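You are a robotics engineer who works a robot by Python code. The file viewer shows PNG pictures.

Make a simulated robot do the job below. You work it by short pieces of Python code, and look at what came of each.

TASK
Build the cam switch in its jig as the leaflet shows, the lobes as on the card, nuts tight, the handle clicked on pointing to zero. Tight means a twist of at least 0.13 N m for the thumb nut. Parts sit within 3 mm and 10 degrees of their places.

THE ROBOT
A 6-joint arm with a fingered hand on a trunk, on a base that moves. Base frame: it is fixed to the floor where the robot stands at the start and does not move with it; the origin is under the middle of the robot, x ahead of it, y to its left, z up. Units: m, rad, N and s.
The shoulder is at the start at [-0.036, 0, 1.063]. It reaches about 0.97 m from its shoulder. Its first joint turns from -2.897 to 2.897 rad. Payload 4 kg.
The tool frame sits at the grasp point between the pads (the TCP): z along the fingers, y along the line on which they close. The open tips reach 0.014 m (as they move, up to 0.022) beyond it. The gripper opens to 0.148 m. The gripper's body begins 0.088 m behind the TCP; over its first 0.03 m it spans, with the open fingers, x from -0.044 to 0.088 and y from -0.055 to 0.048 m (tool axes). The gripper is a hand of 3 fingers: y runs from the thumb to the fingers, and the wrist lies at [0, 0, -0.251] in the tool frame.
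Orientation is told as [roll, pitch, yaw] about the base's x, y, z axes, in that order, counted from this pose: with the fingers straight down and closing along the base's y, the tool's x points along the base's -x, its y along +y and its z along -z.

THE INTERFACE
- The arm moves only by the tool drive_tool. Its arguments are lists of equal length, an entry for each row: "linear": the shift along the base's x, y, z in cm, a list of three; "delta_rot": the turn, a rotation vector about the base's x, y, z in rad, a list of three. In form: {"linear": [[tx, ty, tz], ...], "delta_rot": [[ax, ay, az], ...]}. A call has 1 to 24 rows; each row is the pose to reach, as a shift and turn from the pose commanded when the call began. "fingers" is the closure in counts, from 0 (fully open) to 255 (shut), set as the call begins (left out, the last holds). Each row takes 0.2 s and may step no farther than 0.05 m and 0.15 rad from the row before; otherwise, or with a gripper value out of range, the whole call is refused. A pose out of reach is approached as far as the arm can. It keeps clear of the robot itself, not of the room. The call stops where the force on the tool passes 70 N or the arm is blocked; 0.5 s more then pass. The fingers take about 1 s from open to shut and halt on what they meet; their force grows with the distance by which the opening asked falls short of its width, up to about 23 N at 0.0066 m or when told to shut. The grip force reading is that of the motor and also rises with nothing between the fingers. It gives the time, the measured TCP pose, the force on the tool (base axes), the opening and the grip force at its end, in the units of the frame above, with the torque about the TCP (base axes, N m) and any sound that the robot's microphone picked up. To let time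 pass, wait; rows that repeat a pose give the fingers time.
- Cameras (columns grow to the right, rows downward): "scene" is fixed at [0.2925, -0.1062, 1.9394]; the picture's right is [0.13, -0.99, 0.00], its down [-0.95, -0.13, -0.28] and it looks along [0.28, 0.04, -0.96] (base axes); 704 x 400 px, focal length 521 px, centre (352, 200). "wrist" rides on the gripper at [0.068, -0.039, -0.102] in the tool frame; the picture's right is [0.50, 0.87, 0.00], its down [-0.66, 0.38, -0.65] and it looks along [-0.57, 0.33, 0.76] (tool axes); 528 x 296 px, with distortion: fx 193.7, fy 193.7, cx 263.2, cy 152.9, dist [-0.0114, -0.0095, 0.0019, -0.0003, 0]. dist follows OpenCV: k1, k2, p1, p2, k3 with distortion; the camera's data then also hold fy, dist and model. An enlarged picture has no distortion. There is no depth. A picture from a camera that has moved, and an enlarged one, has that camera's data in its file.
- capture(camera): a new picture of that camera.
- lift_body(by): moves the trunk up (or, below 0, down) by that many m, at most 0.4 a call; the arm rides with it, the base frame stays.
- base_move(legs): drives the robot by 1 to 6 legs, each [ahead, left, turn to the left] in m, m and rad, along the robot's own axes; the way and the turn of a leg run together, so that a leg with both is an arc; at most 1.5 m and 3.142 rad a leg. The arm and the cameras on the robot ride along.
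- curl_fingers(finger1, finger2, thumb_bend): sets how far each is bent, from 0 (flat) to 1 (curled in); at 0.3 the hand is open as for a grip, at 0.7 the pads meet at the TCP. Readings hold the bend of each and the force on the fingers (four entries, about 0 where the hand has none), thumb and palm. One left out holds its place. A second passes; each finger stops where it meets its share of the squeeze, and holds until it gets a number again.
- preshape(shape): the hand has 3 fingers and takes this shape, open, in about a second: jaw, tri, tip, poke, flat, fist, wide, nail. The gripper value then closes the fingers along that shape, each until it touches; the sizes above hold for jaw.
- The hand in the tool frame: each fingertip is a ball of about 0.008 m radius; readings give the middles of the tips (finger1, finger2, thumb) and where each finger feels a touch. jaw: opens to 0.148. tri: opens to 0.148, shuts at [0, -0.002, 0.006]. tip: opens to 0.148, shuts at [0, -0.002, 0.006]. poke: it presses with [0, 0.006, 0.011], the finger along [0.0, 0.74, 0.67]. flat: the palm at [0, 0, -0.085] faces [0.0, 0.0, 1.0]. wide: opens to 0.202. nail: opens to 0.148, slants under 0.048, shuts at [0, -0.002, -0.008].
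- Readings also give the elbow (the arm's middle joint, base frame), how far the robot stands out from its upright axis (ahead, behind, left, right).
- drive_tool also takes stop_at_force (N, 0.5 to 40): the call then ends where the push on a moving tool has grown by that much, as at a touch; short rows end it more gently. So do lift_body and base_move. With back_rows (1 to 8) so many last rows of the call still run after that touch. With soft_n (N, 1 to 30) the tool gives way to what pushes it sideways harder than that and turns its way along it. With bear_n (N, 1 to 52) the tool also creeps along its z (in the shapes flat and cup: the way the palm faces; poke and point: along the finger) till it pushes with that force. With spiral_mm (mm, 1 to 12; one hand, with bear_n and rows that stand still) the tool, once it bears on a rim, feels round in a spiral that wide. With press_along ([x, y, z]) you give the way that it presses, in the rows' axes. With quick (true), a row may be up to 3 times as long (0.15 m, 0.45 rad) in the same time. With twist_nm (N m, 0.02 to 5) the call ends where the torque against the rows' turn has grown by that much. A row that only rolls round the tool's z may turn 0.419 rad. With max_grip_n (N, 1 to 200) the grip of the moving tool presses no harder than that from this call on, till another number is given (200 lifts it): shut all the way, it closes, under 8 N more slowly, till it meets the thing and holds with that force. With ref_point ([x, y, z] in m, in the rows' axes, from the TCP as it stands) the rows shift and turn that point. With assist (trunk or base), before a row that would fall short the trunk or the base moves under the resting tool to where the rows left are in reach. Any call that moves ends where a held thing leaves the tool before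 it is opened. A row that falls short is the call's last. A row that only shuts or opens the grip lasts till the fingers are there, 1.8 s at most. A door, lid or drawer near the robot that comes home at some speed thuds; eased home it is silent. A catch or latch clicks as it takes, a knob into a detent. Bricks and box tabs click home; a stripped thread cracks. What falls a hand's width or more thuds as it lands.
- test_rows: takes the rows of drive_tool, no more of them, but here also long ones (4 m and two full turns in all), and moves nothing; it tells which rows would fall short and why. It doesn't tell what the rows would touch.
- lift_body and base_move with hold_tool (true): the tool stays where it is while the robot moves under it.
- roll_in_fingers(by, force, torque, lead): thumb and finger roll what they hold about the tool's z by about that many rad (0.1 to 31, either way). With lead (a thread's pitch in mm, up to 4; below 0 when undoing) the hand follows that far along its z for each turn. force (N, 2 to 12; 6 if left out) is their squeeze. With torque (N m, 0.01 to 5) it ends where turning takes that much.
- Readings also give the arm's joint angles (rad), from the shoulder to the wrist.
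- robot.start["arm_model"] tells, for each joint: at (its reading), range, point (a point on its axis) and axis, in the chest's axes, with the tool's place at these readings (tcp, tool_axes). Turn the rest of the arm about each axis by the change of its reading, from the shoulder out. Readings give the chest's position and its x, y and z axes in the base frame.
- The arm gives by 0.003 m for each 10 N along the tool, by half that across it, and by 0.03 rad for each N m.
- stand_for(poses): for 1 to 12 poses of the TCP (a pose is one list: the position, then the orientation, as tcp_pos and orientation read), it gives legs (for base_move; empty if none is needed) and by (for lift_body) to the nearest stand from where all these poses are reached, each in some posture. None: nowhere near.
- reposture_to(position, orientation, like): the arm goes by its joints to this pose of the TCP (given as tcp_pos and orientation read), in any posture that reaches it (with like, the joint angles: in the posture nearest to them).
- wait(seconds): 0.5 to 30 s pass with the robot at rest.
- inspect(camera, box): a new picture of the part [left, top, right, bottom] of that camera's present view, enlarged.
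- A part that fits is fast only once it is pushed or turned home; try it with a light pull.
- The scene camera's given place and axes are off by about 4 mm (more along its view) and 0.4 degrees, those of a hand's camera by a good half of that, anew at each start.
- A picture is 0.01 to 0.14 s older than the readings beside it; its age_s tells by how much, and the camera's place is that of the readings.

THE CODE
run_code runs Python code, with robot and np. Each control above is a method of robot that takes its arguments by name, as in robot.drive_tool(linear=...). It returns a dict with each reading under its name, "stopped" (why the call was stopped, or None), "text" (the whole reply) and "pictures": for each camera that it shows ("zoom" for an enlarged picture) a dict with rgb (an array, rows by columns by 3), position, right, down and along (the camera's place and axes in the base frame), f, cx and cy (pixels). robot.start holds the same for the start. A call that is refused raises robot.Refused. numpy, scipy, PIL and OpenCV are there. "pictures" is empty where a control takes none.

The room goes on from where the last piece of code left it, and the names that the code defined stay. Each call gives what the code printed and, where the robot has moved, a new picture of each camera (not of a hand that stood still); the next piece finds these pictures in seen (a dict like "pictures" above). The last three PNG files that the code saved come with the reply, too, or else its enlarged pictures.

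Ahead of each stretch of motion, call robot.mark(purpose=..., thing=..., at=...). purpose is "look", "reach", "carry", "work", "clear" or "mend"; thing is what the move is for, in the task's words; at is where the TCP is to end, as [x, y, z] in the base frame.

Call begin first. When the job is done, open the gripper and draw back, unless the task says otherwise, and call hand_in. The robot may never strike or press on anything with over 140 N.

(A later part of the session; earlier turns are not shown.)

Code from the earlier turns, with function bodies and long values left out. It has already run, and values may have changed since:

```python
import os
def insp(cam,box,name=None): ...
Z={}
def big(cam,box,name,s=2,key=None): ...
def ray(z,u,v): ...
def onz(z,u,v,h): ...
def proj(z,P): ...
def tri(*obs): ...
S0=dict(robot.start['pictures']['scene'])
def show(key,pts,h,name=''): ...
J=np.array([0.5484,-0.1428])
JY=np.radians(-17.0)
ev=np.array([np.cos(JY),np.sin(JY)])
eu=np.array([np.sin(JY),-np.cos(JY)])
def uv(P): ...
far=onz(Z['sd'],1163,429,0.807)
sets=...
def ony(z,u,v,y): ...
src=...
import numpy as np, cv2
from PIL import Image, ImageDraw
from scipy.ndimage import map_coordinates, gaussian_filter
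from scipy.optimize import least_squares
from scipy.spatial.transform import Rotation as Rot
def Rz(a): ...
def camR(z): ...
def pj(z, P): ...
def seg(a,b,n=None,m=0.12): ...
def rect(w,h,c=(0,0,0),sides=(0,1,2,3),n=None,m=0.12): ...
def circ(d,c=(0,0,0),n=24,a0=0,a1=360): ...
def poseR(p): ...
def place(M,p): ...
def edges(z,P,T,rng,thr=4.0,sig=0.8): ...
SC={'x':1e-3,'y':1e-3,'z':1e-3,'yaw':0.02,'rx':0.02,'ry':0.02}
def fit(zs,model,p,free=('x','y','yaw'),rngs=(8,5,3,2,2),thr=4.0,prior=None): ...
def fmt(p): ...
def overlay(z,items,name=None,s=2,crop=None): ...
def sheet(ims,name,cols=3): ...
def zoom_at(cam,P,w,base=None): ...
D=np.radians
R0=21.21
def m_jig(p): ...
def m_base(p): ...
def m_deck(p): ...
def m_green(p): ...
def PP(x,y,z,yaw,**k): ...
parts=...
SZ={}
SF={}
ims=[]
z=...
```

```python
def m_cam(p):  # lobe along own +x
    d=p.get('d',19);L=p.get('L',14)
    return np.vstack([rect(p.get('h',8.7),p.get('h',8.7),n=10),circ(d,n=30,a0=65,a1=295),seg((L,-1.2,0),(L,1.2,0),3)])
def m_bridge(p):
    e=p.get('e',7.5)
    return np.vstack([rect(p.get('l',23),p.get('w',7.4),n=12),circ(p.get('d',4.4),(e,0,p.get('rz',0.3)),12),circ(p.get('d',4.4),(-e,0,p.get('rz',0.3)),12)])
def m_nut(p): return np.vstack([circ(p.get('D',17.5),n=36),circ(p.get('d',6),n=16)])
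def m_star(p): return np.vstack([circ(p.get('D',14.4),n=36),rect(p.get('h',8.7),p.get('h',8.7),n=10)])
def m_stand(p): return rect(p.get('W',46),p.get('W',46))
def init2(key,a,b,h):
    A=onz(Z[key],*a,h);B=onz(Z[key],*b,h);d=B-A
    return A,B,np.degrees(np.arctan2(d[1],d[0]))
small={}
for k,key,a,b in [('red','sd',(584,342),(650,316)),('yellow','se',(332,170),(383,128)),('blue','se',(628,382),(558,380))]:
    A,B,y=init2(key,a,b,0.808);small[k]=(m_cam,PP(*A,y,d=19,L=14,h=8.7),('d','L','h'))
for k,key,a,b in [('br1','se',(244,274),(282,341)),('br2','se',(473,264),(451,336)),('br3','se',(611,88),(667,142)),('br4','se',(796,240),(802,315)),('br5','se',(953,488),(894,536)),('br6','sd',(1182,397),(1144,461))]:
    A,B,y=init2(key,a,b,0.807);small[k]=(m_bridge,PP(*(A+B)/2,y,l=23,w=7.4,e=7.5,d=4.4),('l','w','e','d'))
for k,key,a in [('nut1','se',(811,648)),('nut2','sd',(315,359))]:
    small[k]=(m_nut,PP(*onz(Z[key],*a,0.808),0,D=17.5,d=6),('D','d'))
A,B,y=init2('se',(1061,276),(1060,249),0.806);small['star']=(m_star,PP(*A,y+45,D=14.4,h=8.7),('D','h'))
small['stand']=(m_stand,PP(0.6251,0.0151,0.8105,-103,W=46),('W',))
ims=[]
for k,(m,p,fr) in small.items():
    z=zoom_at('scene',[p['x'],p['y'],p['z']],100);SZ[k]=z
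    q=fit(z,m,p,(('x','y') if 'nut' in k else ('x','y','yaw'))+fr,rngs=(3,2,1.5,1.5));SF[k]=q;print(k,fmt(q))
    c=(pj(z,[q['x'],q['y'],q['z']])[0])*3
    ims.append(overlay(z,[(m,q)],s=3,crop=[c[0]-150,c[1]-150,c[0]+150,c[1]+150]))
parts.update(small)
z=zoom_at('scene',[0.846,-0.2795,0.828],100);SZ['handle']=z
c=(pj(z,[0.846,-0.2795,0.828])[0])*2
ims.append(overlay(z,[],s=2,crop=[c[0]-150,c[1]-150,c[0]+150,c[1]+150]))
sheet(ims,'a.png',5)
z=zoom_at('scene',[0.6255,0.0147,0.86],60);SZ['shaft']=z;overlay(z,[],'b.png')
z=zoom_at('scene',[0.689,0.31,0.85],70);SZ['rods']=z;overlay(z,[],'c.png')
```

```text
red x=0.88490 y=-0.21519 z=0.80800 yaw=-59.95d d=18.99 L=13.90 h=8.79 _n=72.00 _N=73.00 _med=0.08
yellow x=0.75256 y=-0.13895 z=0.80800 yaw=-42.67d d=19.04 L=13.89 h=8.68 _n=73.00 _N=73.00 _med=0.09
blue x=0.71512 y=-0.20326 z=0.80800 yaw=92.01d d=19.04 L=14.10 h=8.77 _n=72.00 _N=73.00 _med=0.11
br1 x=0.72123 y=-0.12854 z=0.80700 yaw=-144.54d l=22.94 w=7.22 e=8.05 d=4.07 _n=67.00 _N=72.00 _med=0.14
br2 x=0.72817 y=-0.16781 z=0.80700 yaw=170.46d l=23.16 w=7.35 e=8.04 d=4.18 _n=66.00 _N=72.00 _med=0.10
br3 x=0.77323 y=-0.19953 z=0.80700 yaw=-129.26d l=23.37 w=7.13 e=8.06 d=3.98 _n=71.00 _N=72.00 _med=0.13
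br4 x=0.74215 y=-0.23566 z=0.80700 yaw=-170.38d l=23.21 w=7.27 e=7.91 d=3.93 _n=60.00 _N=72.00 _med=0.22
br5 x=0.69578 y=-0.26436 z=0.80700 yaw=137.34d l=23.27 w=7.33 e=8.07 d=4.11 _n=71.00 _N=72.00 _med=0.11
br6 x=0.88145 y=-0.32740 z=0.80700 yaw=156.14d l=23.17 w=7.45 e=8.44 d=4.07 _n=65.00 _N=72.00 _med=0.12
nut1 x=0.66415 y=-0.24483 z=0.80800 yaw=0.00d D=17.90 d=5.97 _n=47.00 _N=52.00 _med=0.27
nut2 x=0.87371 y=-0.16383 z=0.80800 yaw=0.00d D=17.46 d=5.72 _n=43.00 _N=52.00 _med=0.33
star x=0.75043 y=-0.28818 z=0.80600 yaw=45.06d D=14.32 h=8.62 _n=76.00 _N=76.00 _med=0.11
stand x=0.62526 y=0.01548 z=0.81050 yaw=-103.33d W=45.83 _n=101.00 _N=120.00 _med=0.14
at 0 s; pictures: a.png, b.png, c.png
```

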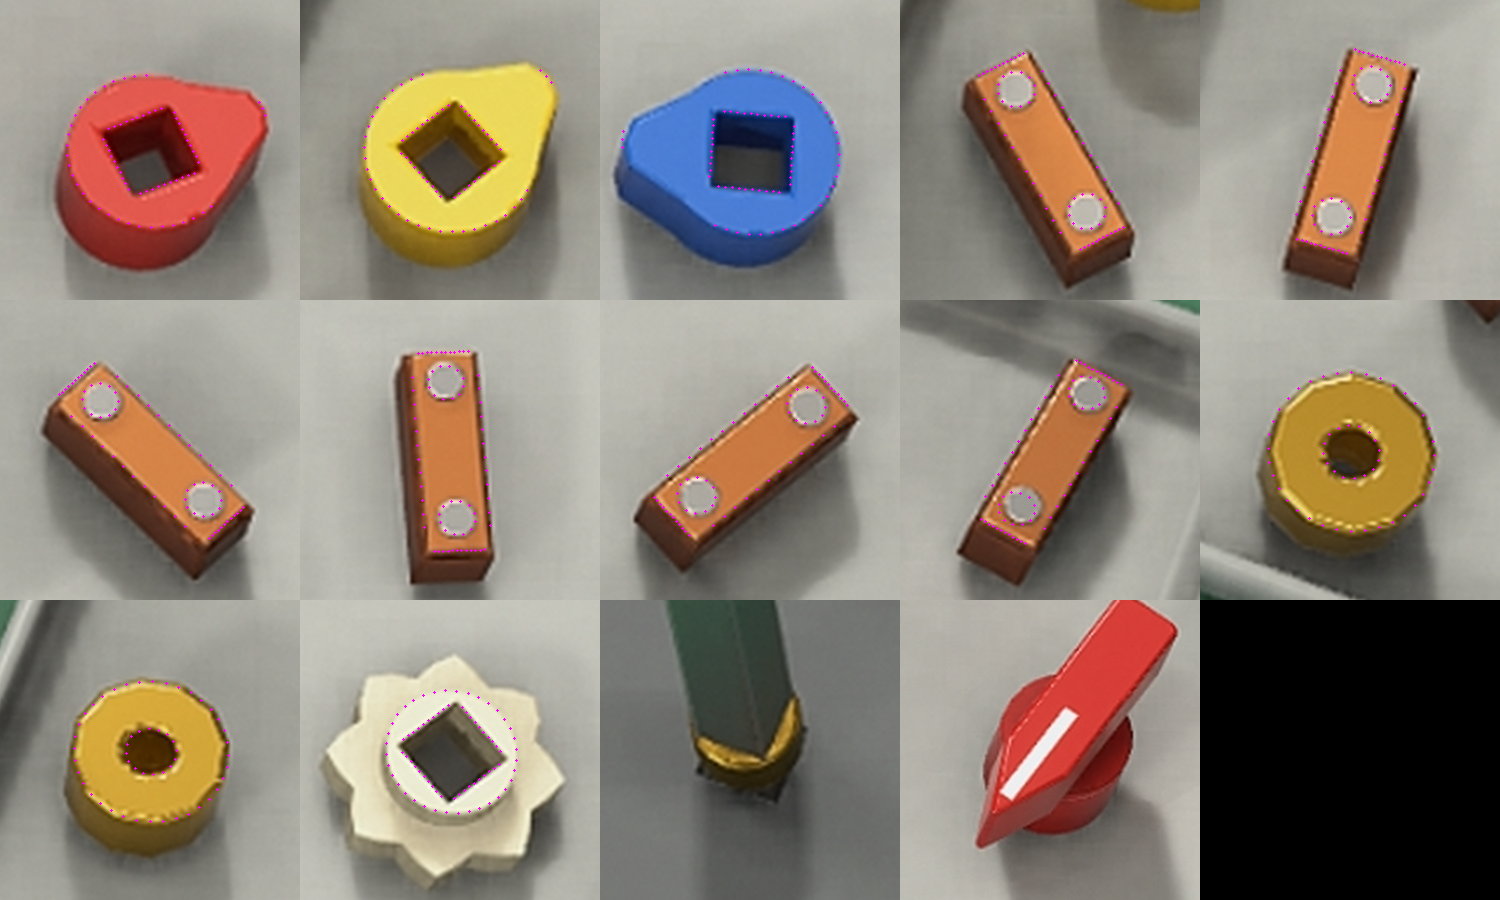

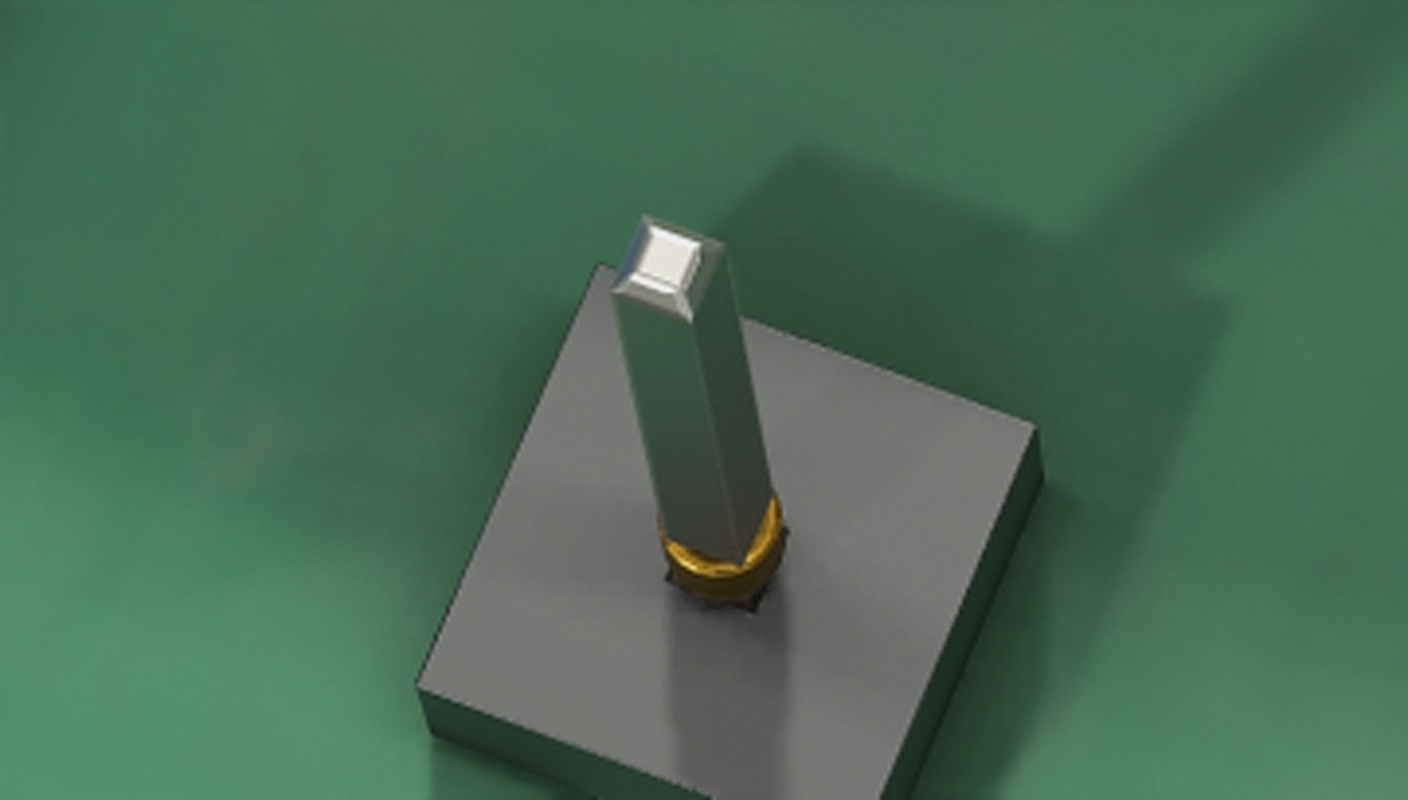

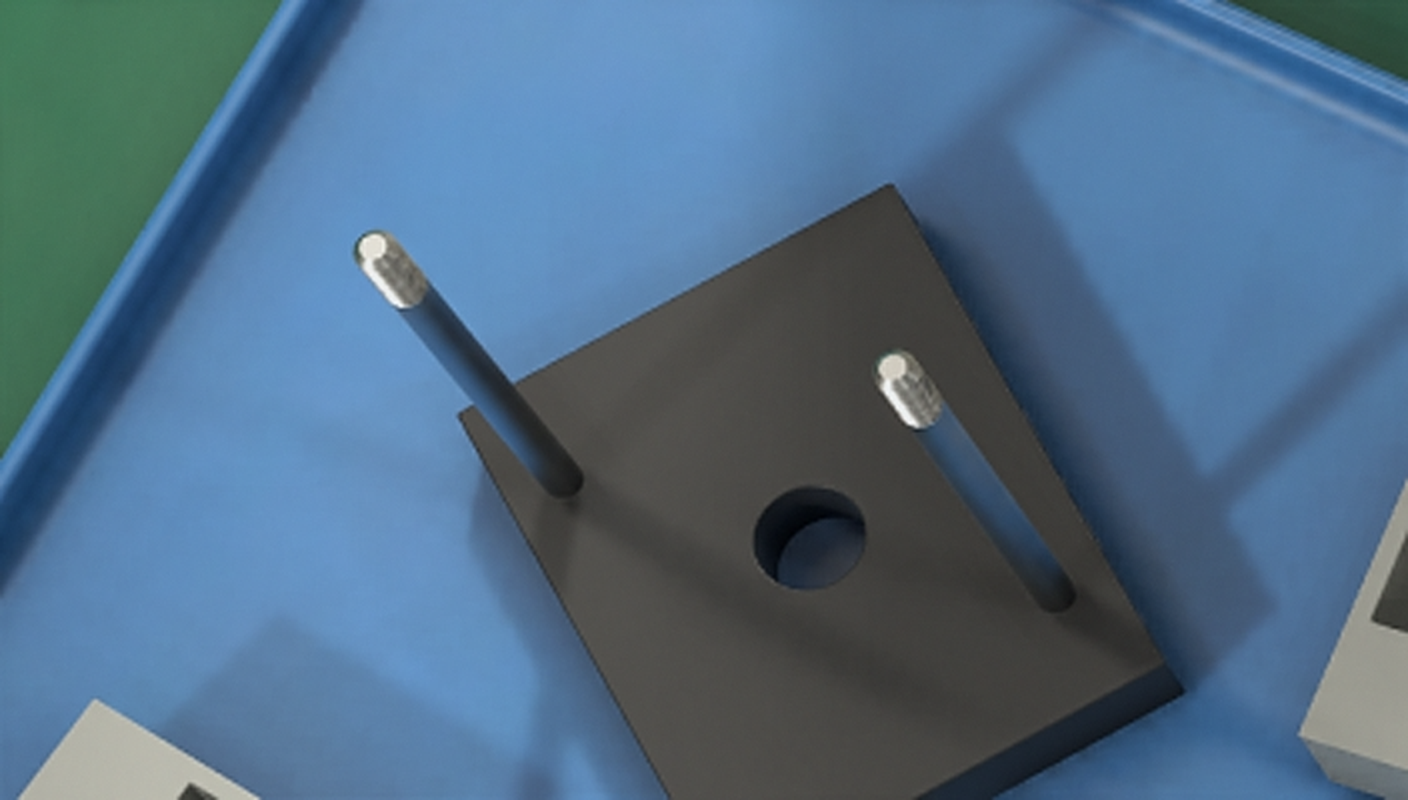

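```python
src2 = r'''
LOG=[];last=robot.start
RT0=np.diag([-1.,1.,-1.])
def toolR(r=None):
    r=r or last; return Rot.from_euler('xyz',r['orientation']).as_matrix()@RT0
def tcp(r=None): return np.array((r or last)['tcp_pos'],float)
def yawof(r=None): return (r or last)['orientation'][2]
def rep(r,tag=''):
    global last
    last=r;LOG.append({k:v for k,v in r.items() if k!='pictures'})
    print(tag,'t=%.1f'%r['clock'],'stop:',r['stopped'],'| tcp',r['tcp_pos'],'ori(deg)',np.round(np.degrees(r['orientation']),2),'F',r['contact_force'],'M',r['moment'],'| w',r['grip_width'],'gf',r['grip_force'],'ff',r.get('finger forces'),'J7',r['joint angles'][-1])
    for l in r['text'].split('\n'):
        if not any(l.startswith(k) for k in('clock','tcp_pos','orientation','contact_force','moment','grip_width','grip_force','shape','bend','finger forces','fingertips','joint angles','elbow','trunk travel','robot x','stands out','chest')): print('   >',l)
    return r
def tips(r=None): return np.array((r or last)['fingertips'])*1000
def plan(pts,dyaw=0.0,tilt=(0,0),v=0.04,n=None,yspan=(0,1),rad=0.04,w=0.14):
    """smooth rows through the offsets pts (m, from the start), easing in and out"""
    P=np.vstack([[0,0,0]]+[np.array(p,float) for p in pts])
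    Q=[P[0]]
    for i in range(1,len(P)-1):
        a,b,c=P[i-1],P[i],P[i+1];la=np.linalg.norm(b-a);lc=np.linalg.norm(c-b)
        if la<1e-6 or lc<1e-6: continue
        r=min(rad,la*0.5,lc*0.5);s=b+(a-b)*r/la;e=b+(c-b)*r/lc
        for t in np.linspace(0,1,9): Q.append((1-t)**2*s+2*t*(1-t)*b+t*t*e)
    Q.append(P[-1]);Q=np.array(Q);S=np.r_[0,np.cumsum(np.linalg.norm(np.diff(Q,axis=0),axis=1)+1e-9)];L=S[-1]
    def prof(t,a):
        t=np.clip(t,0,1);vm=1/(1-a)
        return np.where(t<a,vm*t*t/(2*a),np.where(t>1-a,1-vm*(1-t)**2/(2*a),vm*(t-a/2)))
    for N in ([n] if n else range(1,25)):
        t=np.arange(1,N+1)/N;a=min(0.4,2.5/N);s=prof(t,a)
        X=np.stack([np.interp(s*L,S,Q[:,k]) for k in range(3)],1)
        y=prof((t-yspan[0])/(yspan[1]-yspan[0]),a)
        if np.linalg.norm(np.diff(np.vstack([[0,0,0],X]),axis=0),axis=1).max()<=v and abs(np.diff(np.r_[0,y*dyaw])).max()<=w: break
    rots=[]
    for yy,ss in zip(y,s):
        R=Rot.from_rotvec([tilt[0]*ss,tilt[1]*ss,0])*Rot.from_rotvec([0,0,dyaw*yy])
        rv=R.as_rotvec()
        if abs(dyaw*yy)>np.pi-1e-3 and rv[2]*dyaw<0: rv=rv*(1-2*np.pi/np.linalg.norm(rv))
        rots.append([float(q) for q in rv])
    return [[float(q) for q in x*100] for x in X],rots
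def go(pts,dyaw=0.0,level=False,test=False,hold=0,tag='',**k):
    """pts absolute, measured against the TCP as it reads now"""
    pk={a:k.pop(a) for a in('v','n','yspan','rad','w') if a in k}
    p0=tcp();tilt=k.pop('tilt',(0,0))
    if level:
        rv=Rot.from_matrix(toolR()@(Rz(yawof())@RT0).T).as_rotvec();tilt=-(Rz(dyaw)@rv)[:2]
    lin,rot=plan([np.array(p)-p0 for p in pts],dyaw,tilt,**pk)
    lin+=[lin[-1]]*hold;rot+=[rot[-1]]*hold
    if test:
        r=robot.test_rows(linear=lin,delta_rot=rot);print(len(lin),'rows',r['text']);return r
    return rep(robot.drive_tool(linear=lin,delta_rot=rot,**k),tag)
def rel(d,dyaw=0.0,**k): return go([tcp()+np.array(q) for q in np.atleast_2d(d)],dyaw,**k)
def grip(c,tag='grip',**k): return rep(robot.drive_tool(linear=[[0,0,0]],delta_rot=[[0,0,0]],fingers=int(round(c)),**k),tag)
def wrap(a): return (a+np.pi)%(2*np.pi)-np.pi
def mark(p,t,at): robot.mark(purpose=p,thing=t,at=[float(x) for x in at])
'''
open('mot.py','w').write(src2); exec(src2)
A=onz(S0,370,130,0.793);B=onz(S0,385,60,0.793);print('leaflet right foot front/back',A,B)
for h in (1.0,1.05,1.1):print(onz(S0,390,6,h))
mark('reach','base plate',[0.393,-0.533,1.053])
r=rep(robot.base_move(legs=[[0.280,-0.105,-0.297]]));print(r['text'])
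```

```text
leaflet right foot front/back [ 0.8009 -0.0817  0.793 ] [ 0.9933 -0.0951  0.793 ]
[ 0.9959 -0.0925  1.    ]
[ 0.9585 -0.0933  1.05  ]
[ 0.921 -0.094  1.1  ]
 t=2.4 stop: None | tcp [0.3867, -0.534, 1.0529] ori(deg) [ -0.06   0.   -17.42] F [-0.9, 0.8, 0.5] M [0.02, 0.02, 0.02] | w 0.148 gf 0.1 ff [0.1, 0.0, 0.0, 0.1, 0.0, 0.0] J7 -2.602
clock: 2.4
tcp_pos: [0.3867, -0.534, 1.0529]
orientation: [-0.001, 0.0, -0.304]
contact_force: [-0.9, 0.8, 0.5]
moment: [0.02, 0.02, 0.02]
grip_width: 0.148
grip_force: 0.1
shape: jaw
bend: [0.3, 0.3, 0.3]
finger forces: [0.1, 0.0, 0.0, 0.1, 0.0, 0.0]
fingertips: [[0.0712, 0.0415, 0.0061], [-0.0712, 0.0404, 0.0059], [0.0003, -0.082, 0.0064]]
joint angles: [0.969, 0.077, 0.0, 1.855, 0.159, 1.114, -2.602]
elbow: [0.3067, -0.2157, 1.4198]
trunk travel left (down, up): [-0.215, 0.102]
robot x, y, heading: [0.2578, -0.1414, -0.304]
stands out: [0.321, 0.305, 0.347, 0.423]
chest position: [0.1954, -0.1232, 1.0699]
chest axes: [[0.9396, -0.2953, -0.1732], [0.2998, 0.954, 0.0], [0.1652, -0.0519, 0.9849]]
at 2 s; pictures: scene, wrist
```

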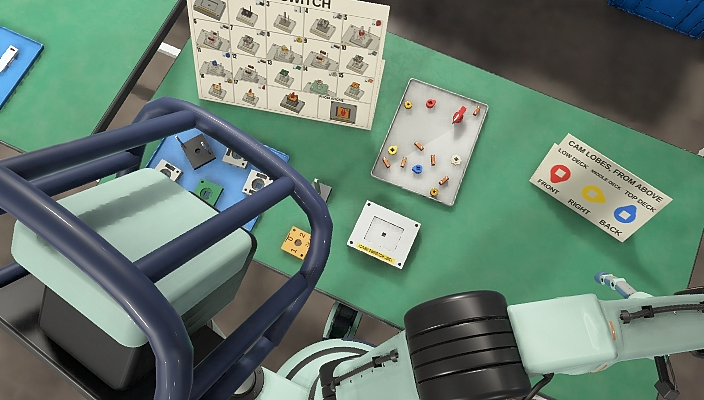

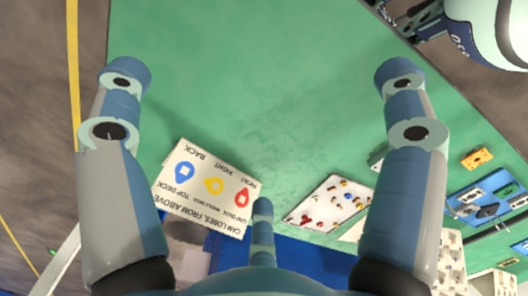

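```python
def treach(P,psi,via=None):
    d=(np.array(P)-tcp())*100
    lin=[list(d)];rot=[[0,0,float(D(psi)-yawof())]]
    if via is not None:
        lin=[list((np.array(via)-tcp())*100)]+lin;rot=[[0,0,float(D(psi)-yawof())/2]]+rot
    r=robot.test_rows(linear=lin,delta_rot=rot);print(P,psi,r['text'].split('\n')[0])
via=[0.55,-0.14,1.0]
treach([0.689,0.31,0.81],-51,via);treach([0.62,0.37,0.81],66,via);treach([0.62,0.37,0.81],-54,via)
treach([0.885,-0.215,0.80],-90,via);treach([0.8815,-0.3274,0.80],-90,via);treach([0.874,-0.164,0.80],0,via);treach([0.8815,-0.3274,0.90],-90,via)
for psi in(-17,-107,-197,-250,60,73): treach([0.548,-0.143,0.82],psi,via)
for psi in(-17,-107,-197,73): treach([0.548,-0.143,0.99],psi,via)
treach([0.506,0.044,0.81],-17,via)
def wz(P,w=110,key=None):
    """enlarged wrist picture centred on P"""
    b=wbase();u,v=pj(b,P)[0]+0.5;h=w*296/528
    l=np.clip(u-w/2,0,528-w);t=np.clip(v-h/2,0,296-h)
    z=insp('wrist',[float(l),float(t),float(l+w),float(t+h)]);z['tcp']=tcp();z['ori']=np.array(last['orientation']);z['tips']=tips()
    if key: Z[key]=z
    return z
_wb={}
def wbase():
    k=tuple(last['tcp_pos'])+tuple(last['orientation'])+(last['clock'],)
    if k not in _wb: _wb.clear();_wb[k]=robot.capture(camera='wrist')['pictures']['wrist']
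    return _wb[k]
z=wz([0.77,-0.23,0.8],110,'w1tray');overlay(z,[],'a.png',s=2.667)
z=wz([0.6,0.15,0.8],130,'w1blue');overlay(z,[],'b.png',s=2.667)
```

```text
[0.689, 0.31, 0.81] -51 every row is in reach
[0.62, 0.37, 0.81] 66 every row is in reach
[0.62, 0.37, 0.81] -54 every row is in reach
[0.885, -0.215, 0.8] -90 every row is in reach
[0.8815, -0.3274, 0.8] -90 every row is in reach
[0.874, -0.164, 0.8] 0 every row is in reach
[0.8815, -0.3274, 0.9] -90 every row is in reach
[0.548, -0.143, 0.82] -17 every row is in reach
[0.548, -0.143, 0.82] -107 every row is in reach
[0.548, -0.143, 0.82] -197 every row is in reach
[0.548, -0.143, 0.82] -250 every row is in reach
[0.548, -0.143, 0.82] 60 every row is in reach
[0.548, -0.143, 0.82] 73 every row is in reach
[0.548, -0.143, 0.99] -17 every row is in reach
[0.548, -0.143, 0.99] -107 every row is in reach
[0.548, -0.143, 0.99] -197 every row is in reach
[0.548, -0.143, 0.99] 73 every row is in reach
[0.506, 0.044, 0.81] -17 every row is in reach
at 2 s; pictures: scene, wrist, a.png, b.png
```

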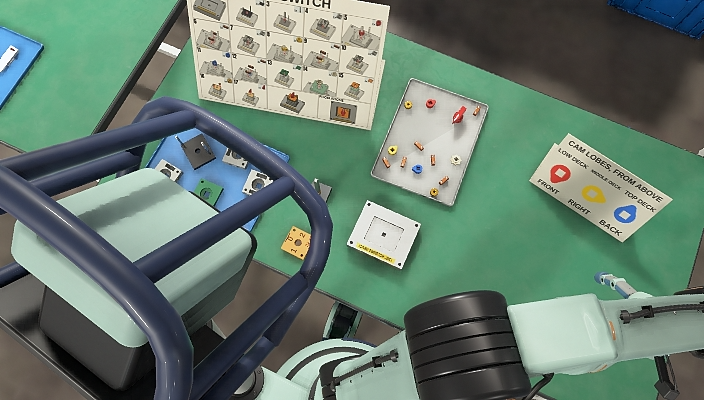

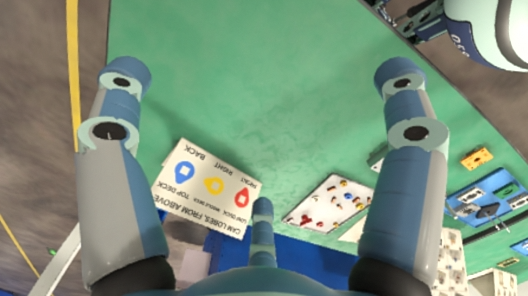

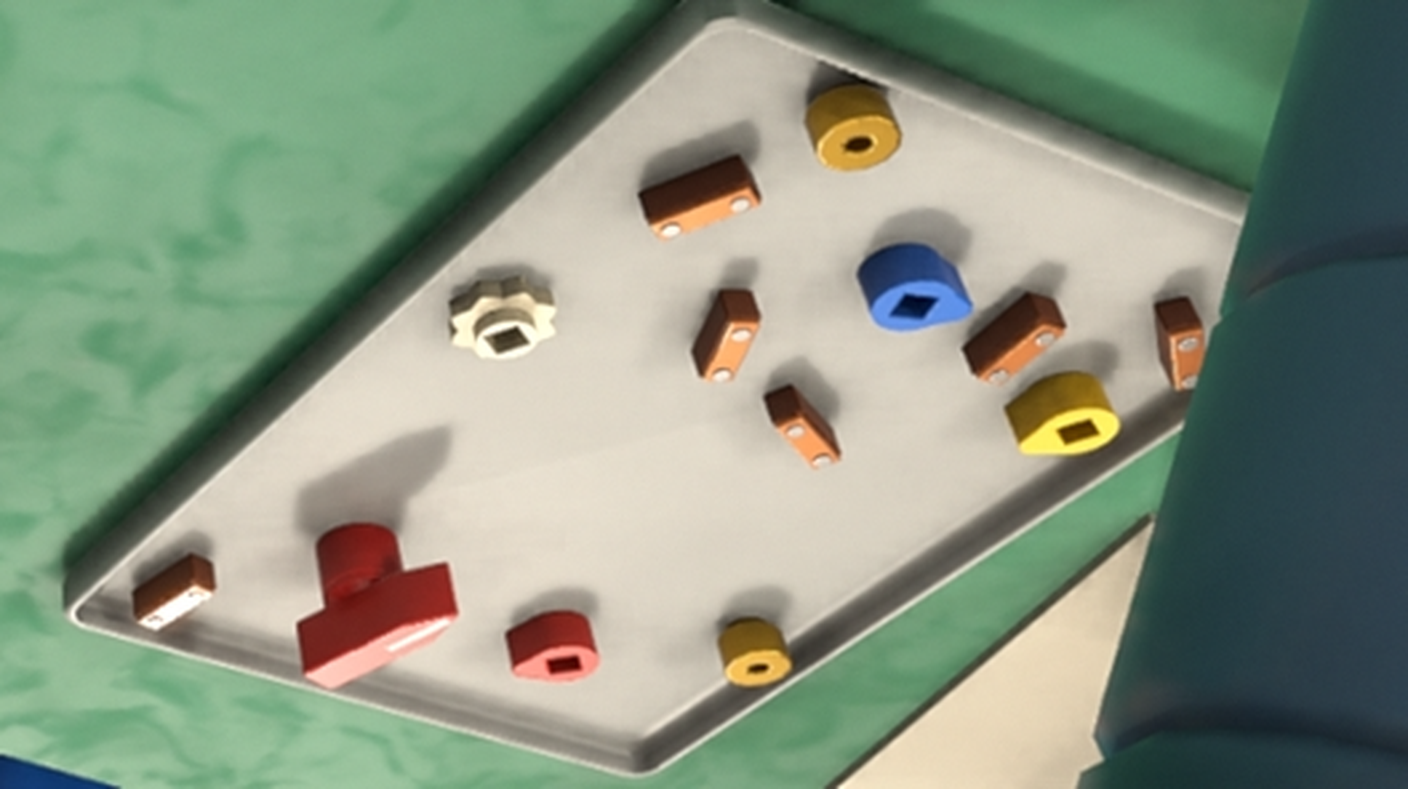

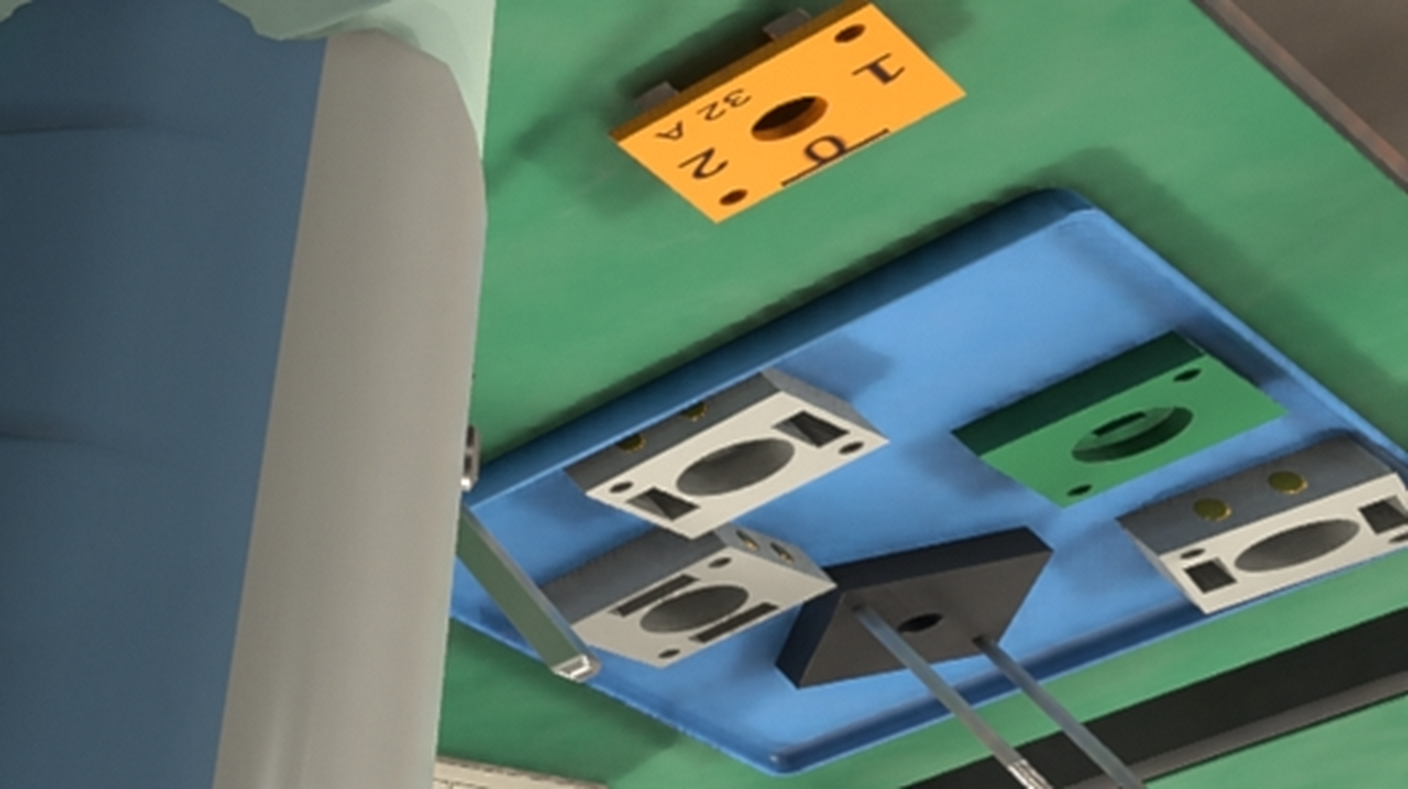

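```python
mark('reach','base plate',[0.535,-0.12,0.97])
go([[0.535,-0.12,0.97]],dyaw=D(-30)-yawof(),fingers=110,v=0.048)
print(tips(),last['bend'])
z=wz([0.548,-0.143,0.819],200,'w2j');overlay(z,[(m_jig,SF['jig'])],'a.png',s=2.667)
z=wz([0.6,0.1,0.81],200,'w2b');overlay(z,[(m_green,SF['dial']),(m_deck,SF['deckC']),(m_stand,SF['stand'])],'b.png',s=2.667)
z=wz([0.75,-0.22,0.81],150,'w2t');overlay(z,[(m_cam,SF['blue']),(m_cam,SF['yellow']),(m_cam,SF['red'])],'c.png',s=2.667)
```

```text
t=5.1 stop: None | tcp [0.5355, -0.1178, 0.9692] ori(deg) [ -0.17  -0.17 -29.97] F [0.1, 0.5, -0.2] M [-0.04, 0.02, 0.03] | w 0.0842 gf 0.0 ff [0.0, 0.1, 0.0, 0.0, 0.0, 0.0] J7 -0.89
   > joints allow a turn about the tool's z of: [3.84, -2.094]
[[ 42.8  25.1   6.3]
 [-42.3  25.    6. ]
 [ -0.5 -49.7   5.6]] [0.47, 0.47, 0.47]
at 5 s; pictures: scene, wrist, a.png, b.png, c.png
```

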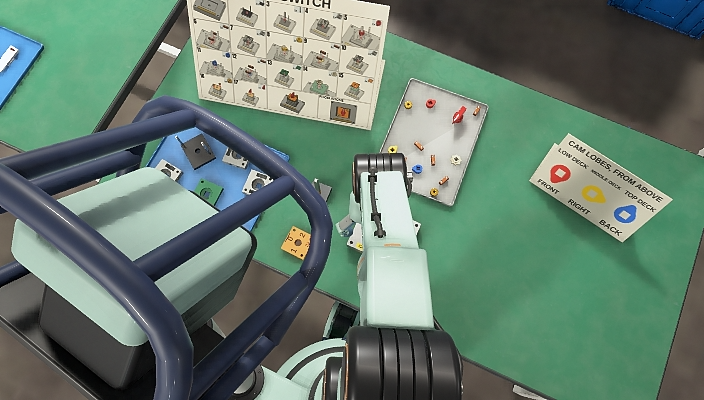

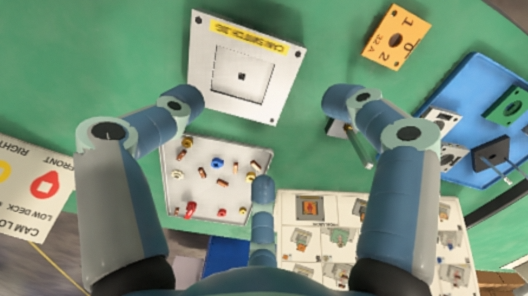

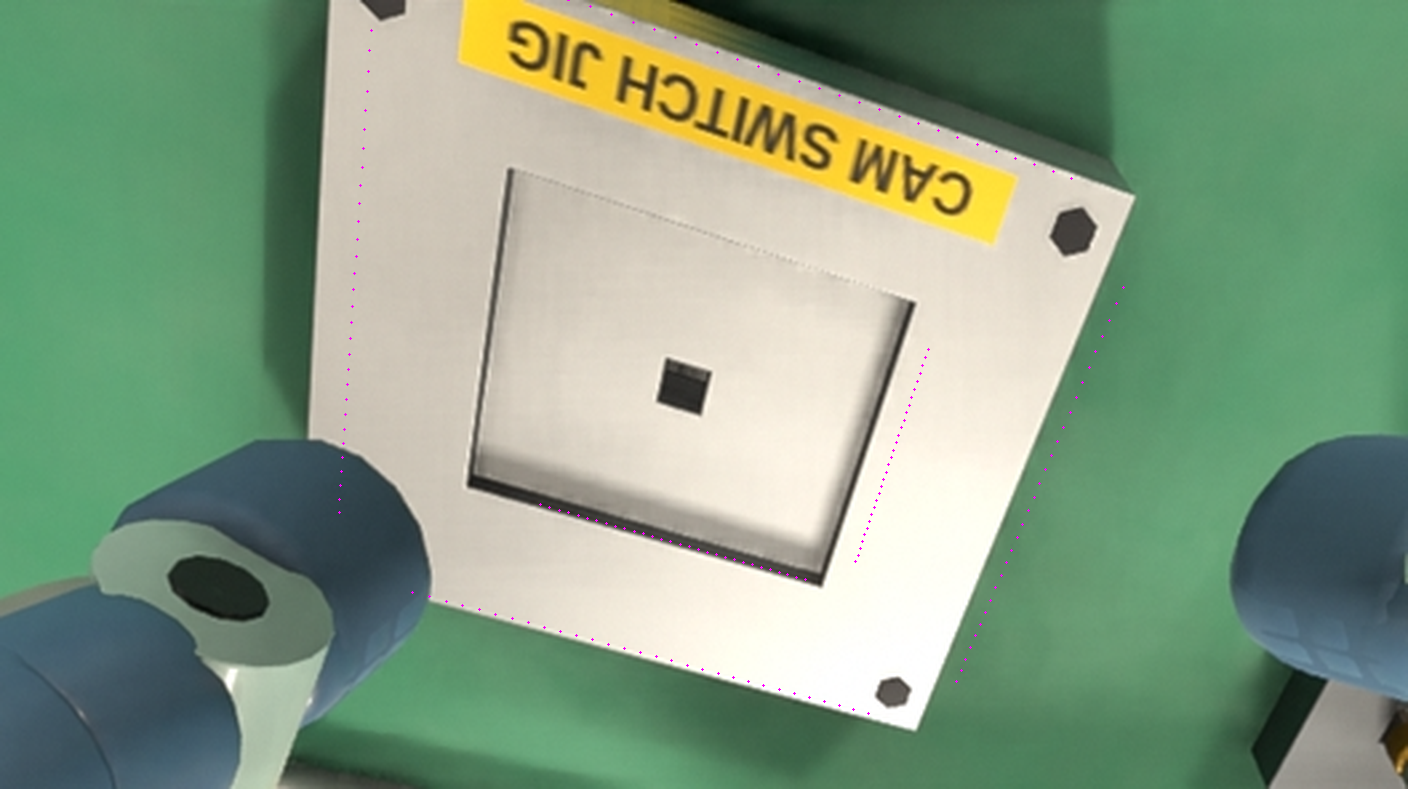

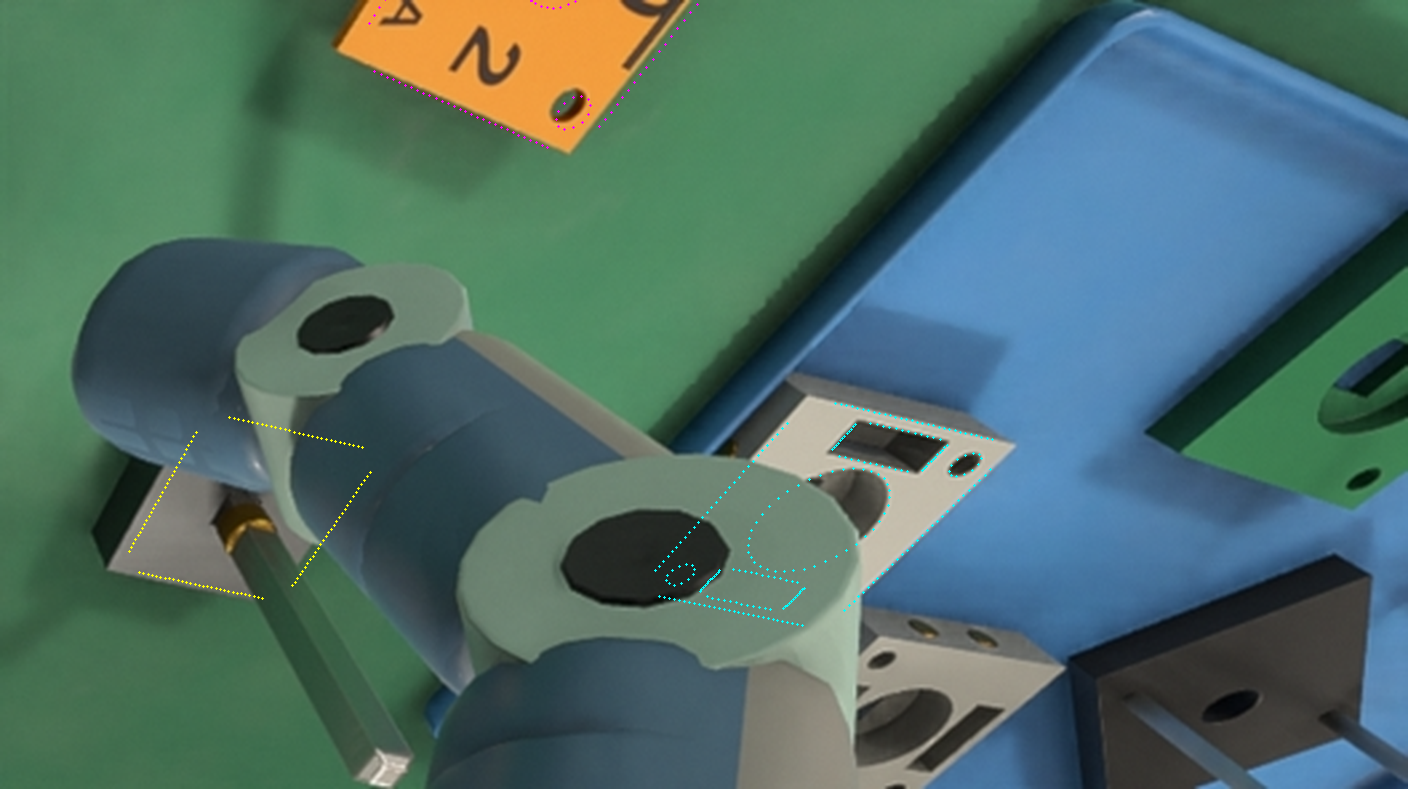

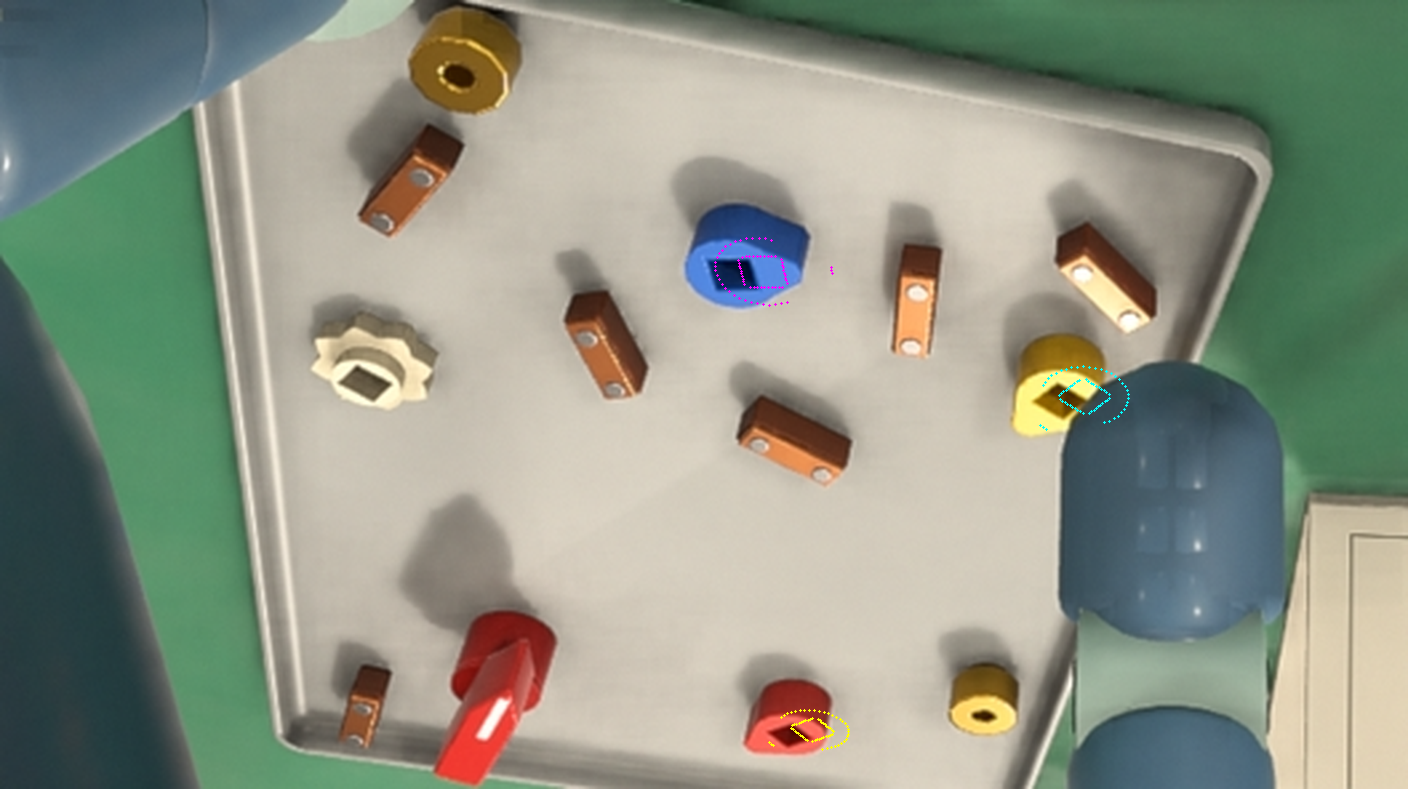

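```python
src3=r'''
OBS=[]   # (part, picture, stop id, model points, image points, normals)
def addobs(name,z,q,model,stop,tol=1.0):
    M=model(q);P,T=place(M,q);e,n,ok=edges(z,P,T,2)
    r=((pj(z,P)-e)*n).sum(1);ok=ok&(abs(r)<tol)
    OBS.append(dict(part=name,cam={k:z[k] for k in('position','right','down','along','f','cx','cy')},stop=stop,M=M[ok],e=e[ok],n=n[ok],R=camR(z)))
    return ok.sum()
CAL=dict(s=np.zeros(6),w=np.zeros(6));PPOSE={};STOPN={}
def corrected(z,kind='w',extra=None):
    c=CAL[kind];R=camR(z);o=dict(z)
    o['position']=np.array(z['position'])+R@c[:3];R2=R@Rot.from_rotvec(c[3:]).as_matrix()
    if extra is not None:
        o['position']=o['position']+extra[:3];R2=Rot.from_rotvec(extra[3:]).as_matrix()@R2
    o['right'],o['down'],o['along']=R2.T;o['raw']=z
    return o
def bundle(sp=0.0004,sr=0.0015,verbose=True):
    names=sorted({o['part'] for o in OBS});stops=sorted({o['stop'] for o in OBS if o['stop']!='scene'})
    x0=np.concatenate([CAL['s'],CAL['w']]+[[PPOSE[n][k] for k in('x','y','z','yaw')] for n in names]+[STOPN.get(s,np.zeros(6)) for s in stops])
    ip={n:12+4*i for i,n in enumerate(names)};js={s:12+4*len(names)+6*i for i,s in enumerate(stops)}
    def one(o,x):
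        p=x[ip[o['part']]:][:4];P=o['M'][:,:3]@Rz(p[3]).T/1000+p[:3]
        c=x[:6] if o['stop']=='scene' else x[6:12];z=o['cam']
        pos=z['position']+o['R']@c[:3];R=o['R']@Rot.from_rotvec(c[3:]).as_matrix()
        if o['stop']!='scene':
            e=x[js[o['stop']]:][:6];pos=pos+e[:3];R=Rot.from_rotvec(e[3:]).as_matrix()@R
        q=(P-pos)@R;u=np.c_[q[:,0]/q[:,2]*z['f']+z['cx']-.5,q[:,1]/q[:,2]*z['f']+z['cy']-.5]
        return ((u-o['e'])*o['n']).sum(1)
    def res(x):
        r=[one(o,x)/0.25/np.sqrt(max(1,len(o['e'])/25)) for o in OBS]
        r.append(x[:3]/0.006);r.append(x[3:6]/0.007);r.append(x[6:9]/0.0025);r.append(x[9:12]/0.004)
        for s in stops: e=x[js[s]:][:6];r+= [e[:3]/sp,e[3:]/sr]
        return np.concatenate(r)
    s=least_squares(res,x0,x_scale=1e-3,method='lm');x=s.x
    C=np.linalg.inv(s.jac.T@s.jac);sd=np.sqrt(np.diag(C))
    CAL['s']=x[:6].copy();CAL['w']=x[6:12].copy()
    for n in names: PPOSE[n].update(zip(('x','y','z','yaw'),x[ip[n]:][:4]))
    for t in stops: STOPN[t]=x[js[t]:][:6].copy()
    print('scene',np.round(x[:6]*1000,2),'sd',np.round(sd[:6]*1000,2));print('wrist',np.round(x[6:12]*1000,2),'sd',np.round(sd[6:12]*1000,2))
    if verbose:
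        for n in names: print(n,np.round(x[ip[n]:][:3],5),round(np.degrees(x[ip[n]+3]),2),'sd',np.round(sd[ip[n]:][:3]*1000,2),[ (o['stop'],round(float(np.sqrt(np.mean(one(o,x)**2))),2)) for o in OBS if o['part']==n])
        for t in stops: print(t,np.round(STOPN[t]*1000,2))
'''
open('ba.py','w').write(src3);exec(src3)
DIM={'jig':dict(W=130,H=110,pw=71.4,ph=57.0),'base':dict(W=70,H=56,d=12.75),'green':dict(W=56,d=28.1,hd=6.25,r=21),'dial':dict(W=56.1,d=16.1,hd=6.25,r=21),
'star':dict(D=14.2,h=8.6),'stand':dict(W=46)}
for k in('deckA','deckB','deckC'): DIM[k]=dict(W=56,d=29.7,hd=6.25,r=21,sl=25,sw=8.95,sy=21)
for k in('red','yellow','blue'): DIM[k]=dict(d=18.9,L=13.9,h=8.7)
for k in range(1,7): DIM['br%d'%k]=dict(l=23.1,w=7.25,e=8,d=4.05)
for k in('nut1','nut2'): DIM[k]=dict(D=17.5,d=5.8)
MOD={k:v[0] for k,v in parts.items()}
for k in MOD:
    PPOSE[k]={a:SF[k][a] for a in('x','y','z','yaw')};PPOSE[k].update(DIM[k])
    if k in('stand','nut1','nut2') or k.startswith('br'): continue
    q=fit(SZ[k],MOD[k],PPOSE[k],('x','y','z','yaw'),rngs=(2,2),prior={'z':0.01}); addobs(k,SZ[k],q,MOD[k],'scene')
def search(z,m,p,R=8,step=1.5,thr=6):
    """coarse x,y search by edge strength"""
    best=None
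    for dx in np.arange(-R,R+.01,step):
        for dy in np.arange(-R,R+.01,step):
            q=dict(p);q['x']+=dx/1000;q['y']+=dy/1000
            P,T=place(m(q),q);s=escore(z,P,T)
            if best is None or s>best[0]: best=(s,q)
    return best[1]
def escore(z,P,T,sig=1.5):
    key='_d%.1f'%sig
    if key not in z:
        g=z['rgb'].astype(float);z[key]=(gaussian_filter(g,(sig,sig,0),order=(0,1,0)),gaussian_filter(g,(sig,sig,0),order=(1,0,0)))
    gx,gy=z[key];u=pj(z,P);t=pj(z,P+T*1e-4)-u;t/=np.linalg.norm(t,axis=1)[:,None]+1e-12
    H,W=gx.shape[:2];ok=(u[:,0]>0)&(u[:,0]<W-1)&(u[:,1]>0)&(u[:,1]<H-1);i=np.round(u[ok]).astype(int);t=t[ok]
    a=np.linalg.norm(-gx[i[:,1],i[:,0]]*t[:,1:2]+gy[i[:,1],i[:,0]]*t[:,0:1],axis=1)
    b=np.linalg.norm(gx[i[:,1],i[:,0]]*t[:,0:1]+gy[i[:,1],i[:,0]]*t[:,1:2],axis=1)
    return np.sqrt(np.maximum(a-b,0)).sum()
def thumb(z,items,P,half=150,s=2):
    c=(pj(z,P)[0]+.5)*s
    return overlay(z,items,s=s,crop=[c[0]-half,c[1]-half,c[0]+half,c[1]+half])
def xyz(q): return np.array([q['x'],q['y'],q['z']])
wz([0.5485,-0.147,0.819],240,'w2j');wz([0.506,0.04,0.805],150,'w2d');wz([0.59,0.268,0.808],130,'w2g');wz([0.689,0.31,0.808],110,'w2ba')
todo=[('w0','w0j',['jig']),('w0','w0b',['dial','deckC','deckB','base']),('w0','w0c',['blue','yellow','red','star']),('w1','w1tray',['blue','yellow','red','star']),('w1','w1blue',['dial','deckC','green','base']),
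('w2','w2j',['jig']),('w2','w2d',['dial']),('w2','w2g',['green']),('w2','w2ba',['base']),('w2','w2t',['blue','red','star'])]
ims=[];cand=[]
for stop,key,names in todo:
    for k in names:
        z=Z[key];q=search(z,MOD[k],PPOSE[k],R=8,step=1.0)
        q=fit(z,MOD[k],q,('x','y','yaw'),rngs=(3,2));q=fit(z,MOD[k],q,('x','y','z','yaw'),rngs=(2,2),prior={'z':0.004})
        print(stop,k,np.round((xyz(q)-xyz(PPOSE[k]))*1000,1),round(np.degrees(q['yaw']-PPOSE[k]['yaw']),1),q['_n'],q['_N'],round(q['_med'],2))
        cand.append((k,z,q,stop));ims.append(thumb(z,[(MOD[k],q)],xyz(q),130,2 if k!='jig' else 0.7))
sheet(ims,'a.png',6)
```

```text
w0 jig [-2.8 -5.   4.1] -0.1 142 180 0.11
w0 dial [-5.1 -9.3  7.4] -0.4 175 184 0.21
w0 deckC [ -6.3 -11.1   6.2] -0.3 273 280 0.18
w0 deckB [ -5.4 -10.4   4.9] -0.1 249 280 0.27
w0 base [ -4.6 -10.5   4.4] -0.1 137 144 0.14
w0 blue [ 0.2 -3.5  1. ] 0.8 74 73 0.2
w0 yellow [-3.9 -5.2  3.5] 3.1 72 73 0.19
w0 red [-0.8 -4.5  1.2] 7.7 69 73 0.13
w0 star [ 4.3 -3.3 -1.4] 0.7 69 76 0.22
w1 blue [ 2.7  0.8 -0.4] 1.5 73 73 0.15
w1 yellow [ 0.5 -0.9  1.5] -0.2 74 73 0.23
w1 red [-1.5 -2.9  2.4] 2.1 72 73 0.11
w1 star [ 2.9  0.1 -0.5] 1.5 68 76 0.31
w1 dial [-2.2 -7.8  7. ] -0.1 177 184 0.17
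w1 deckC [-3.3 -9.7  6.2] -0.2 280 280 0.22
w1 green [-2.6 -9.7  5.9] -0.1 180 184 0.11
w1 base [ -3.5 -10.8   5.7] -0.4 141 144 0.08
w2 jig [ 0.9 -4.8 -1.4] -0.1 88 180 0.18
w2 dial [-3.  -6.   6.7] -0.0 182 184 0.12
w2 green [-3.4 -7.7  6. ] -0.1 164 184 0.16
w2 base [-4.1 -8.5  6. ] -0.1 137 144 0.13
w2 blue [-4.4 -4.5  5.1] 0.9 72 73 0.11
w2 red [ 1.4 -6.3  0.7] -0.0 73 73 0.15
w2 star [-2.7 -5.3  3.3] -0.4 72 76 0.22
at 5 s; pictures: a.png
```

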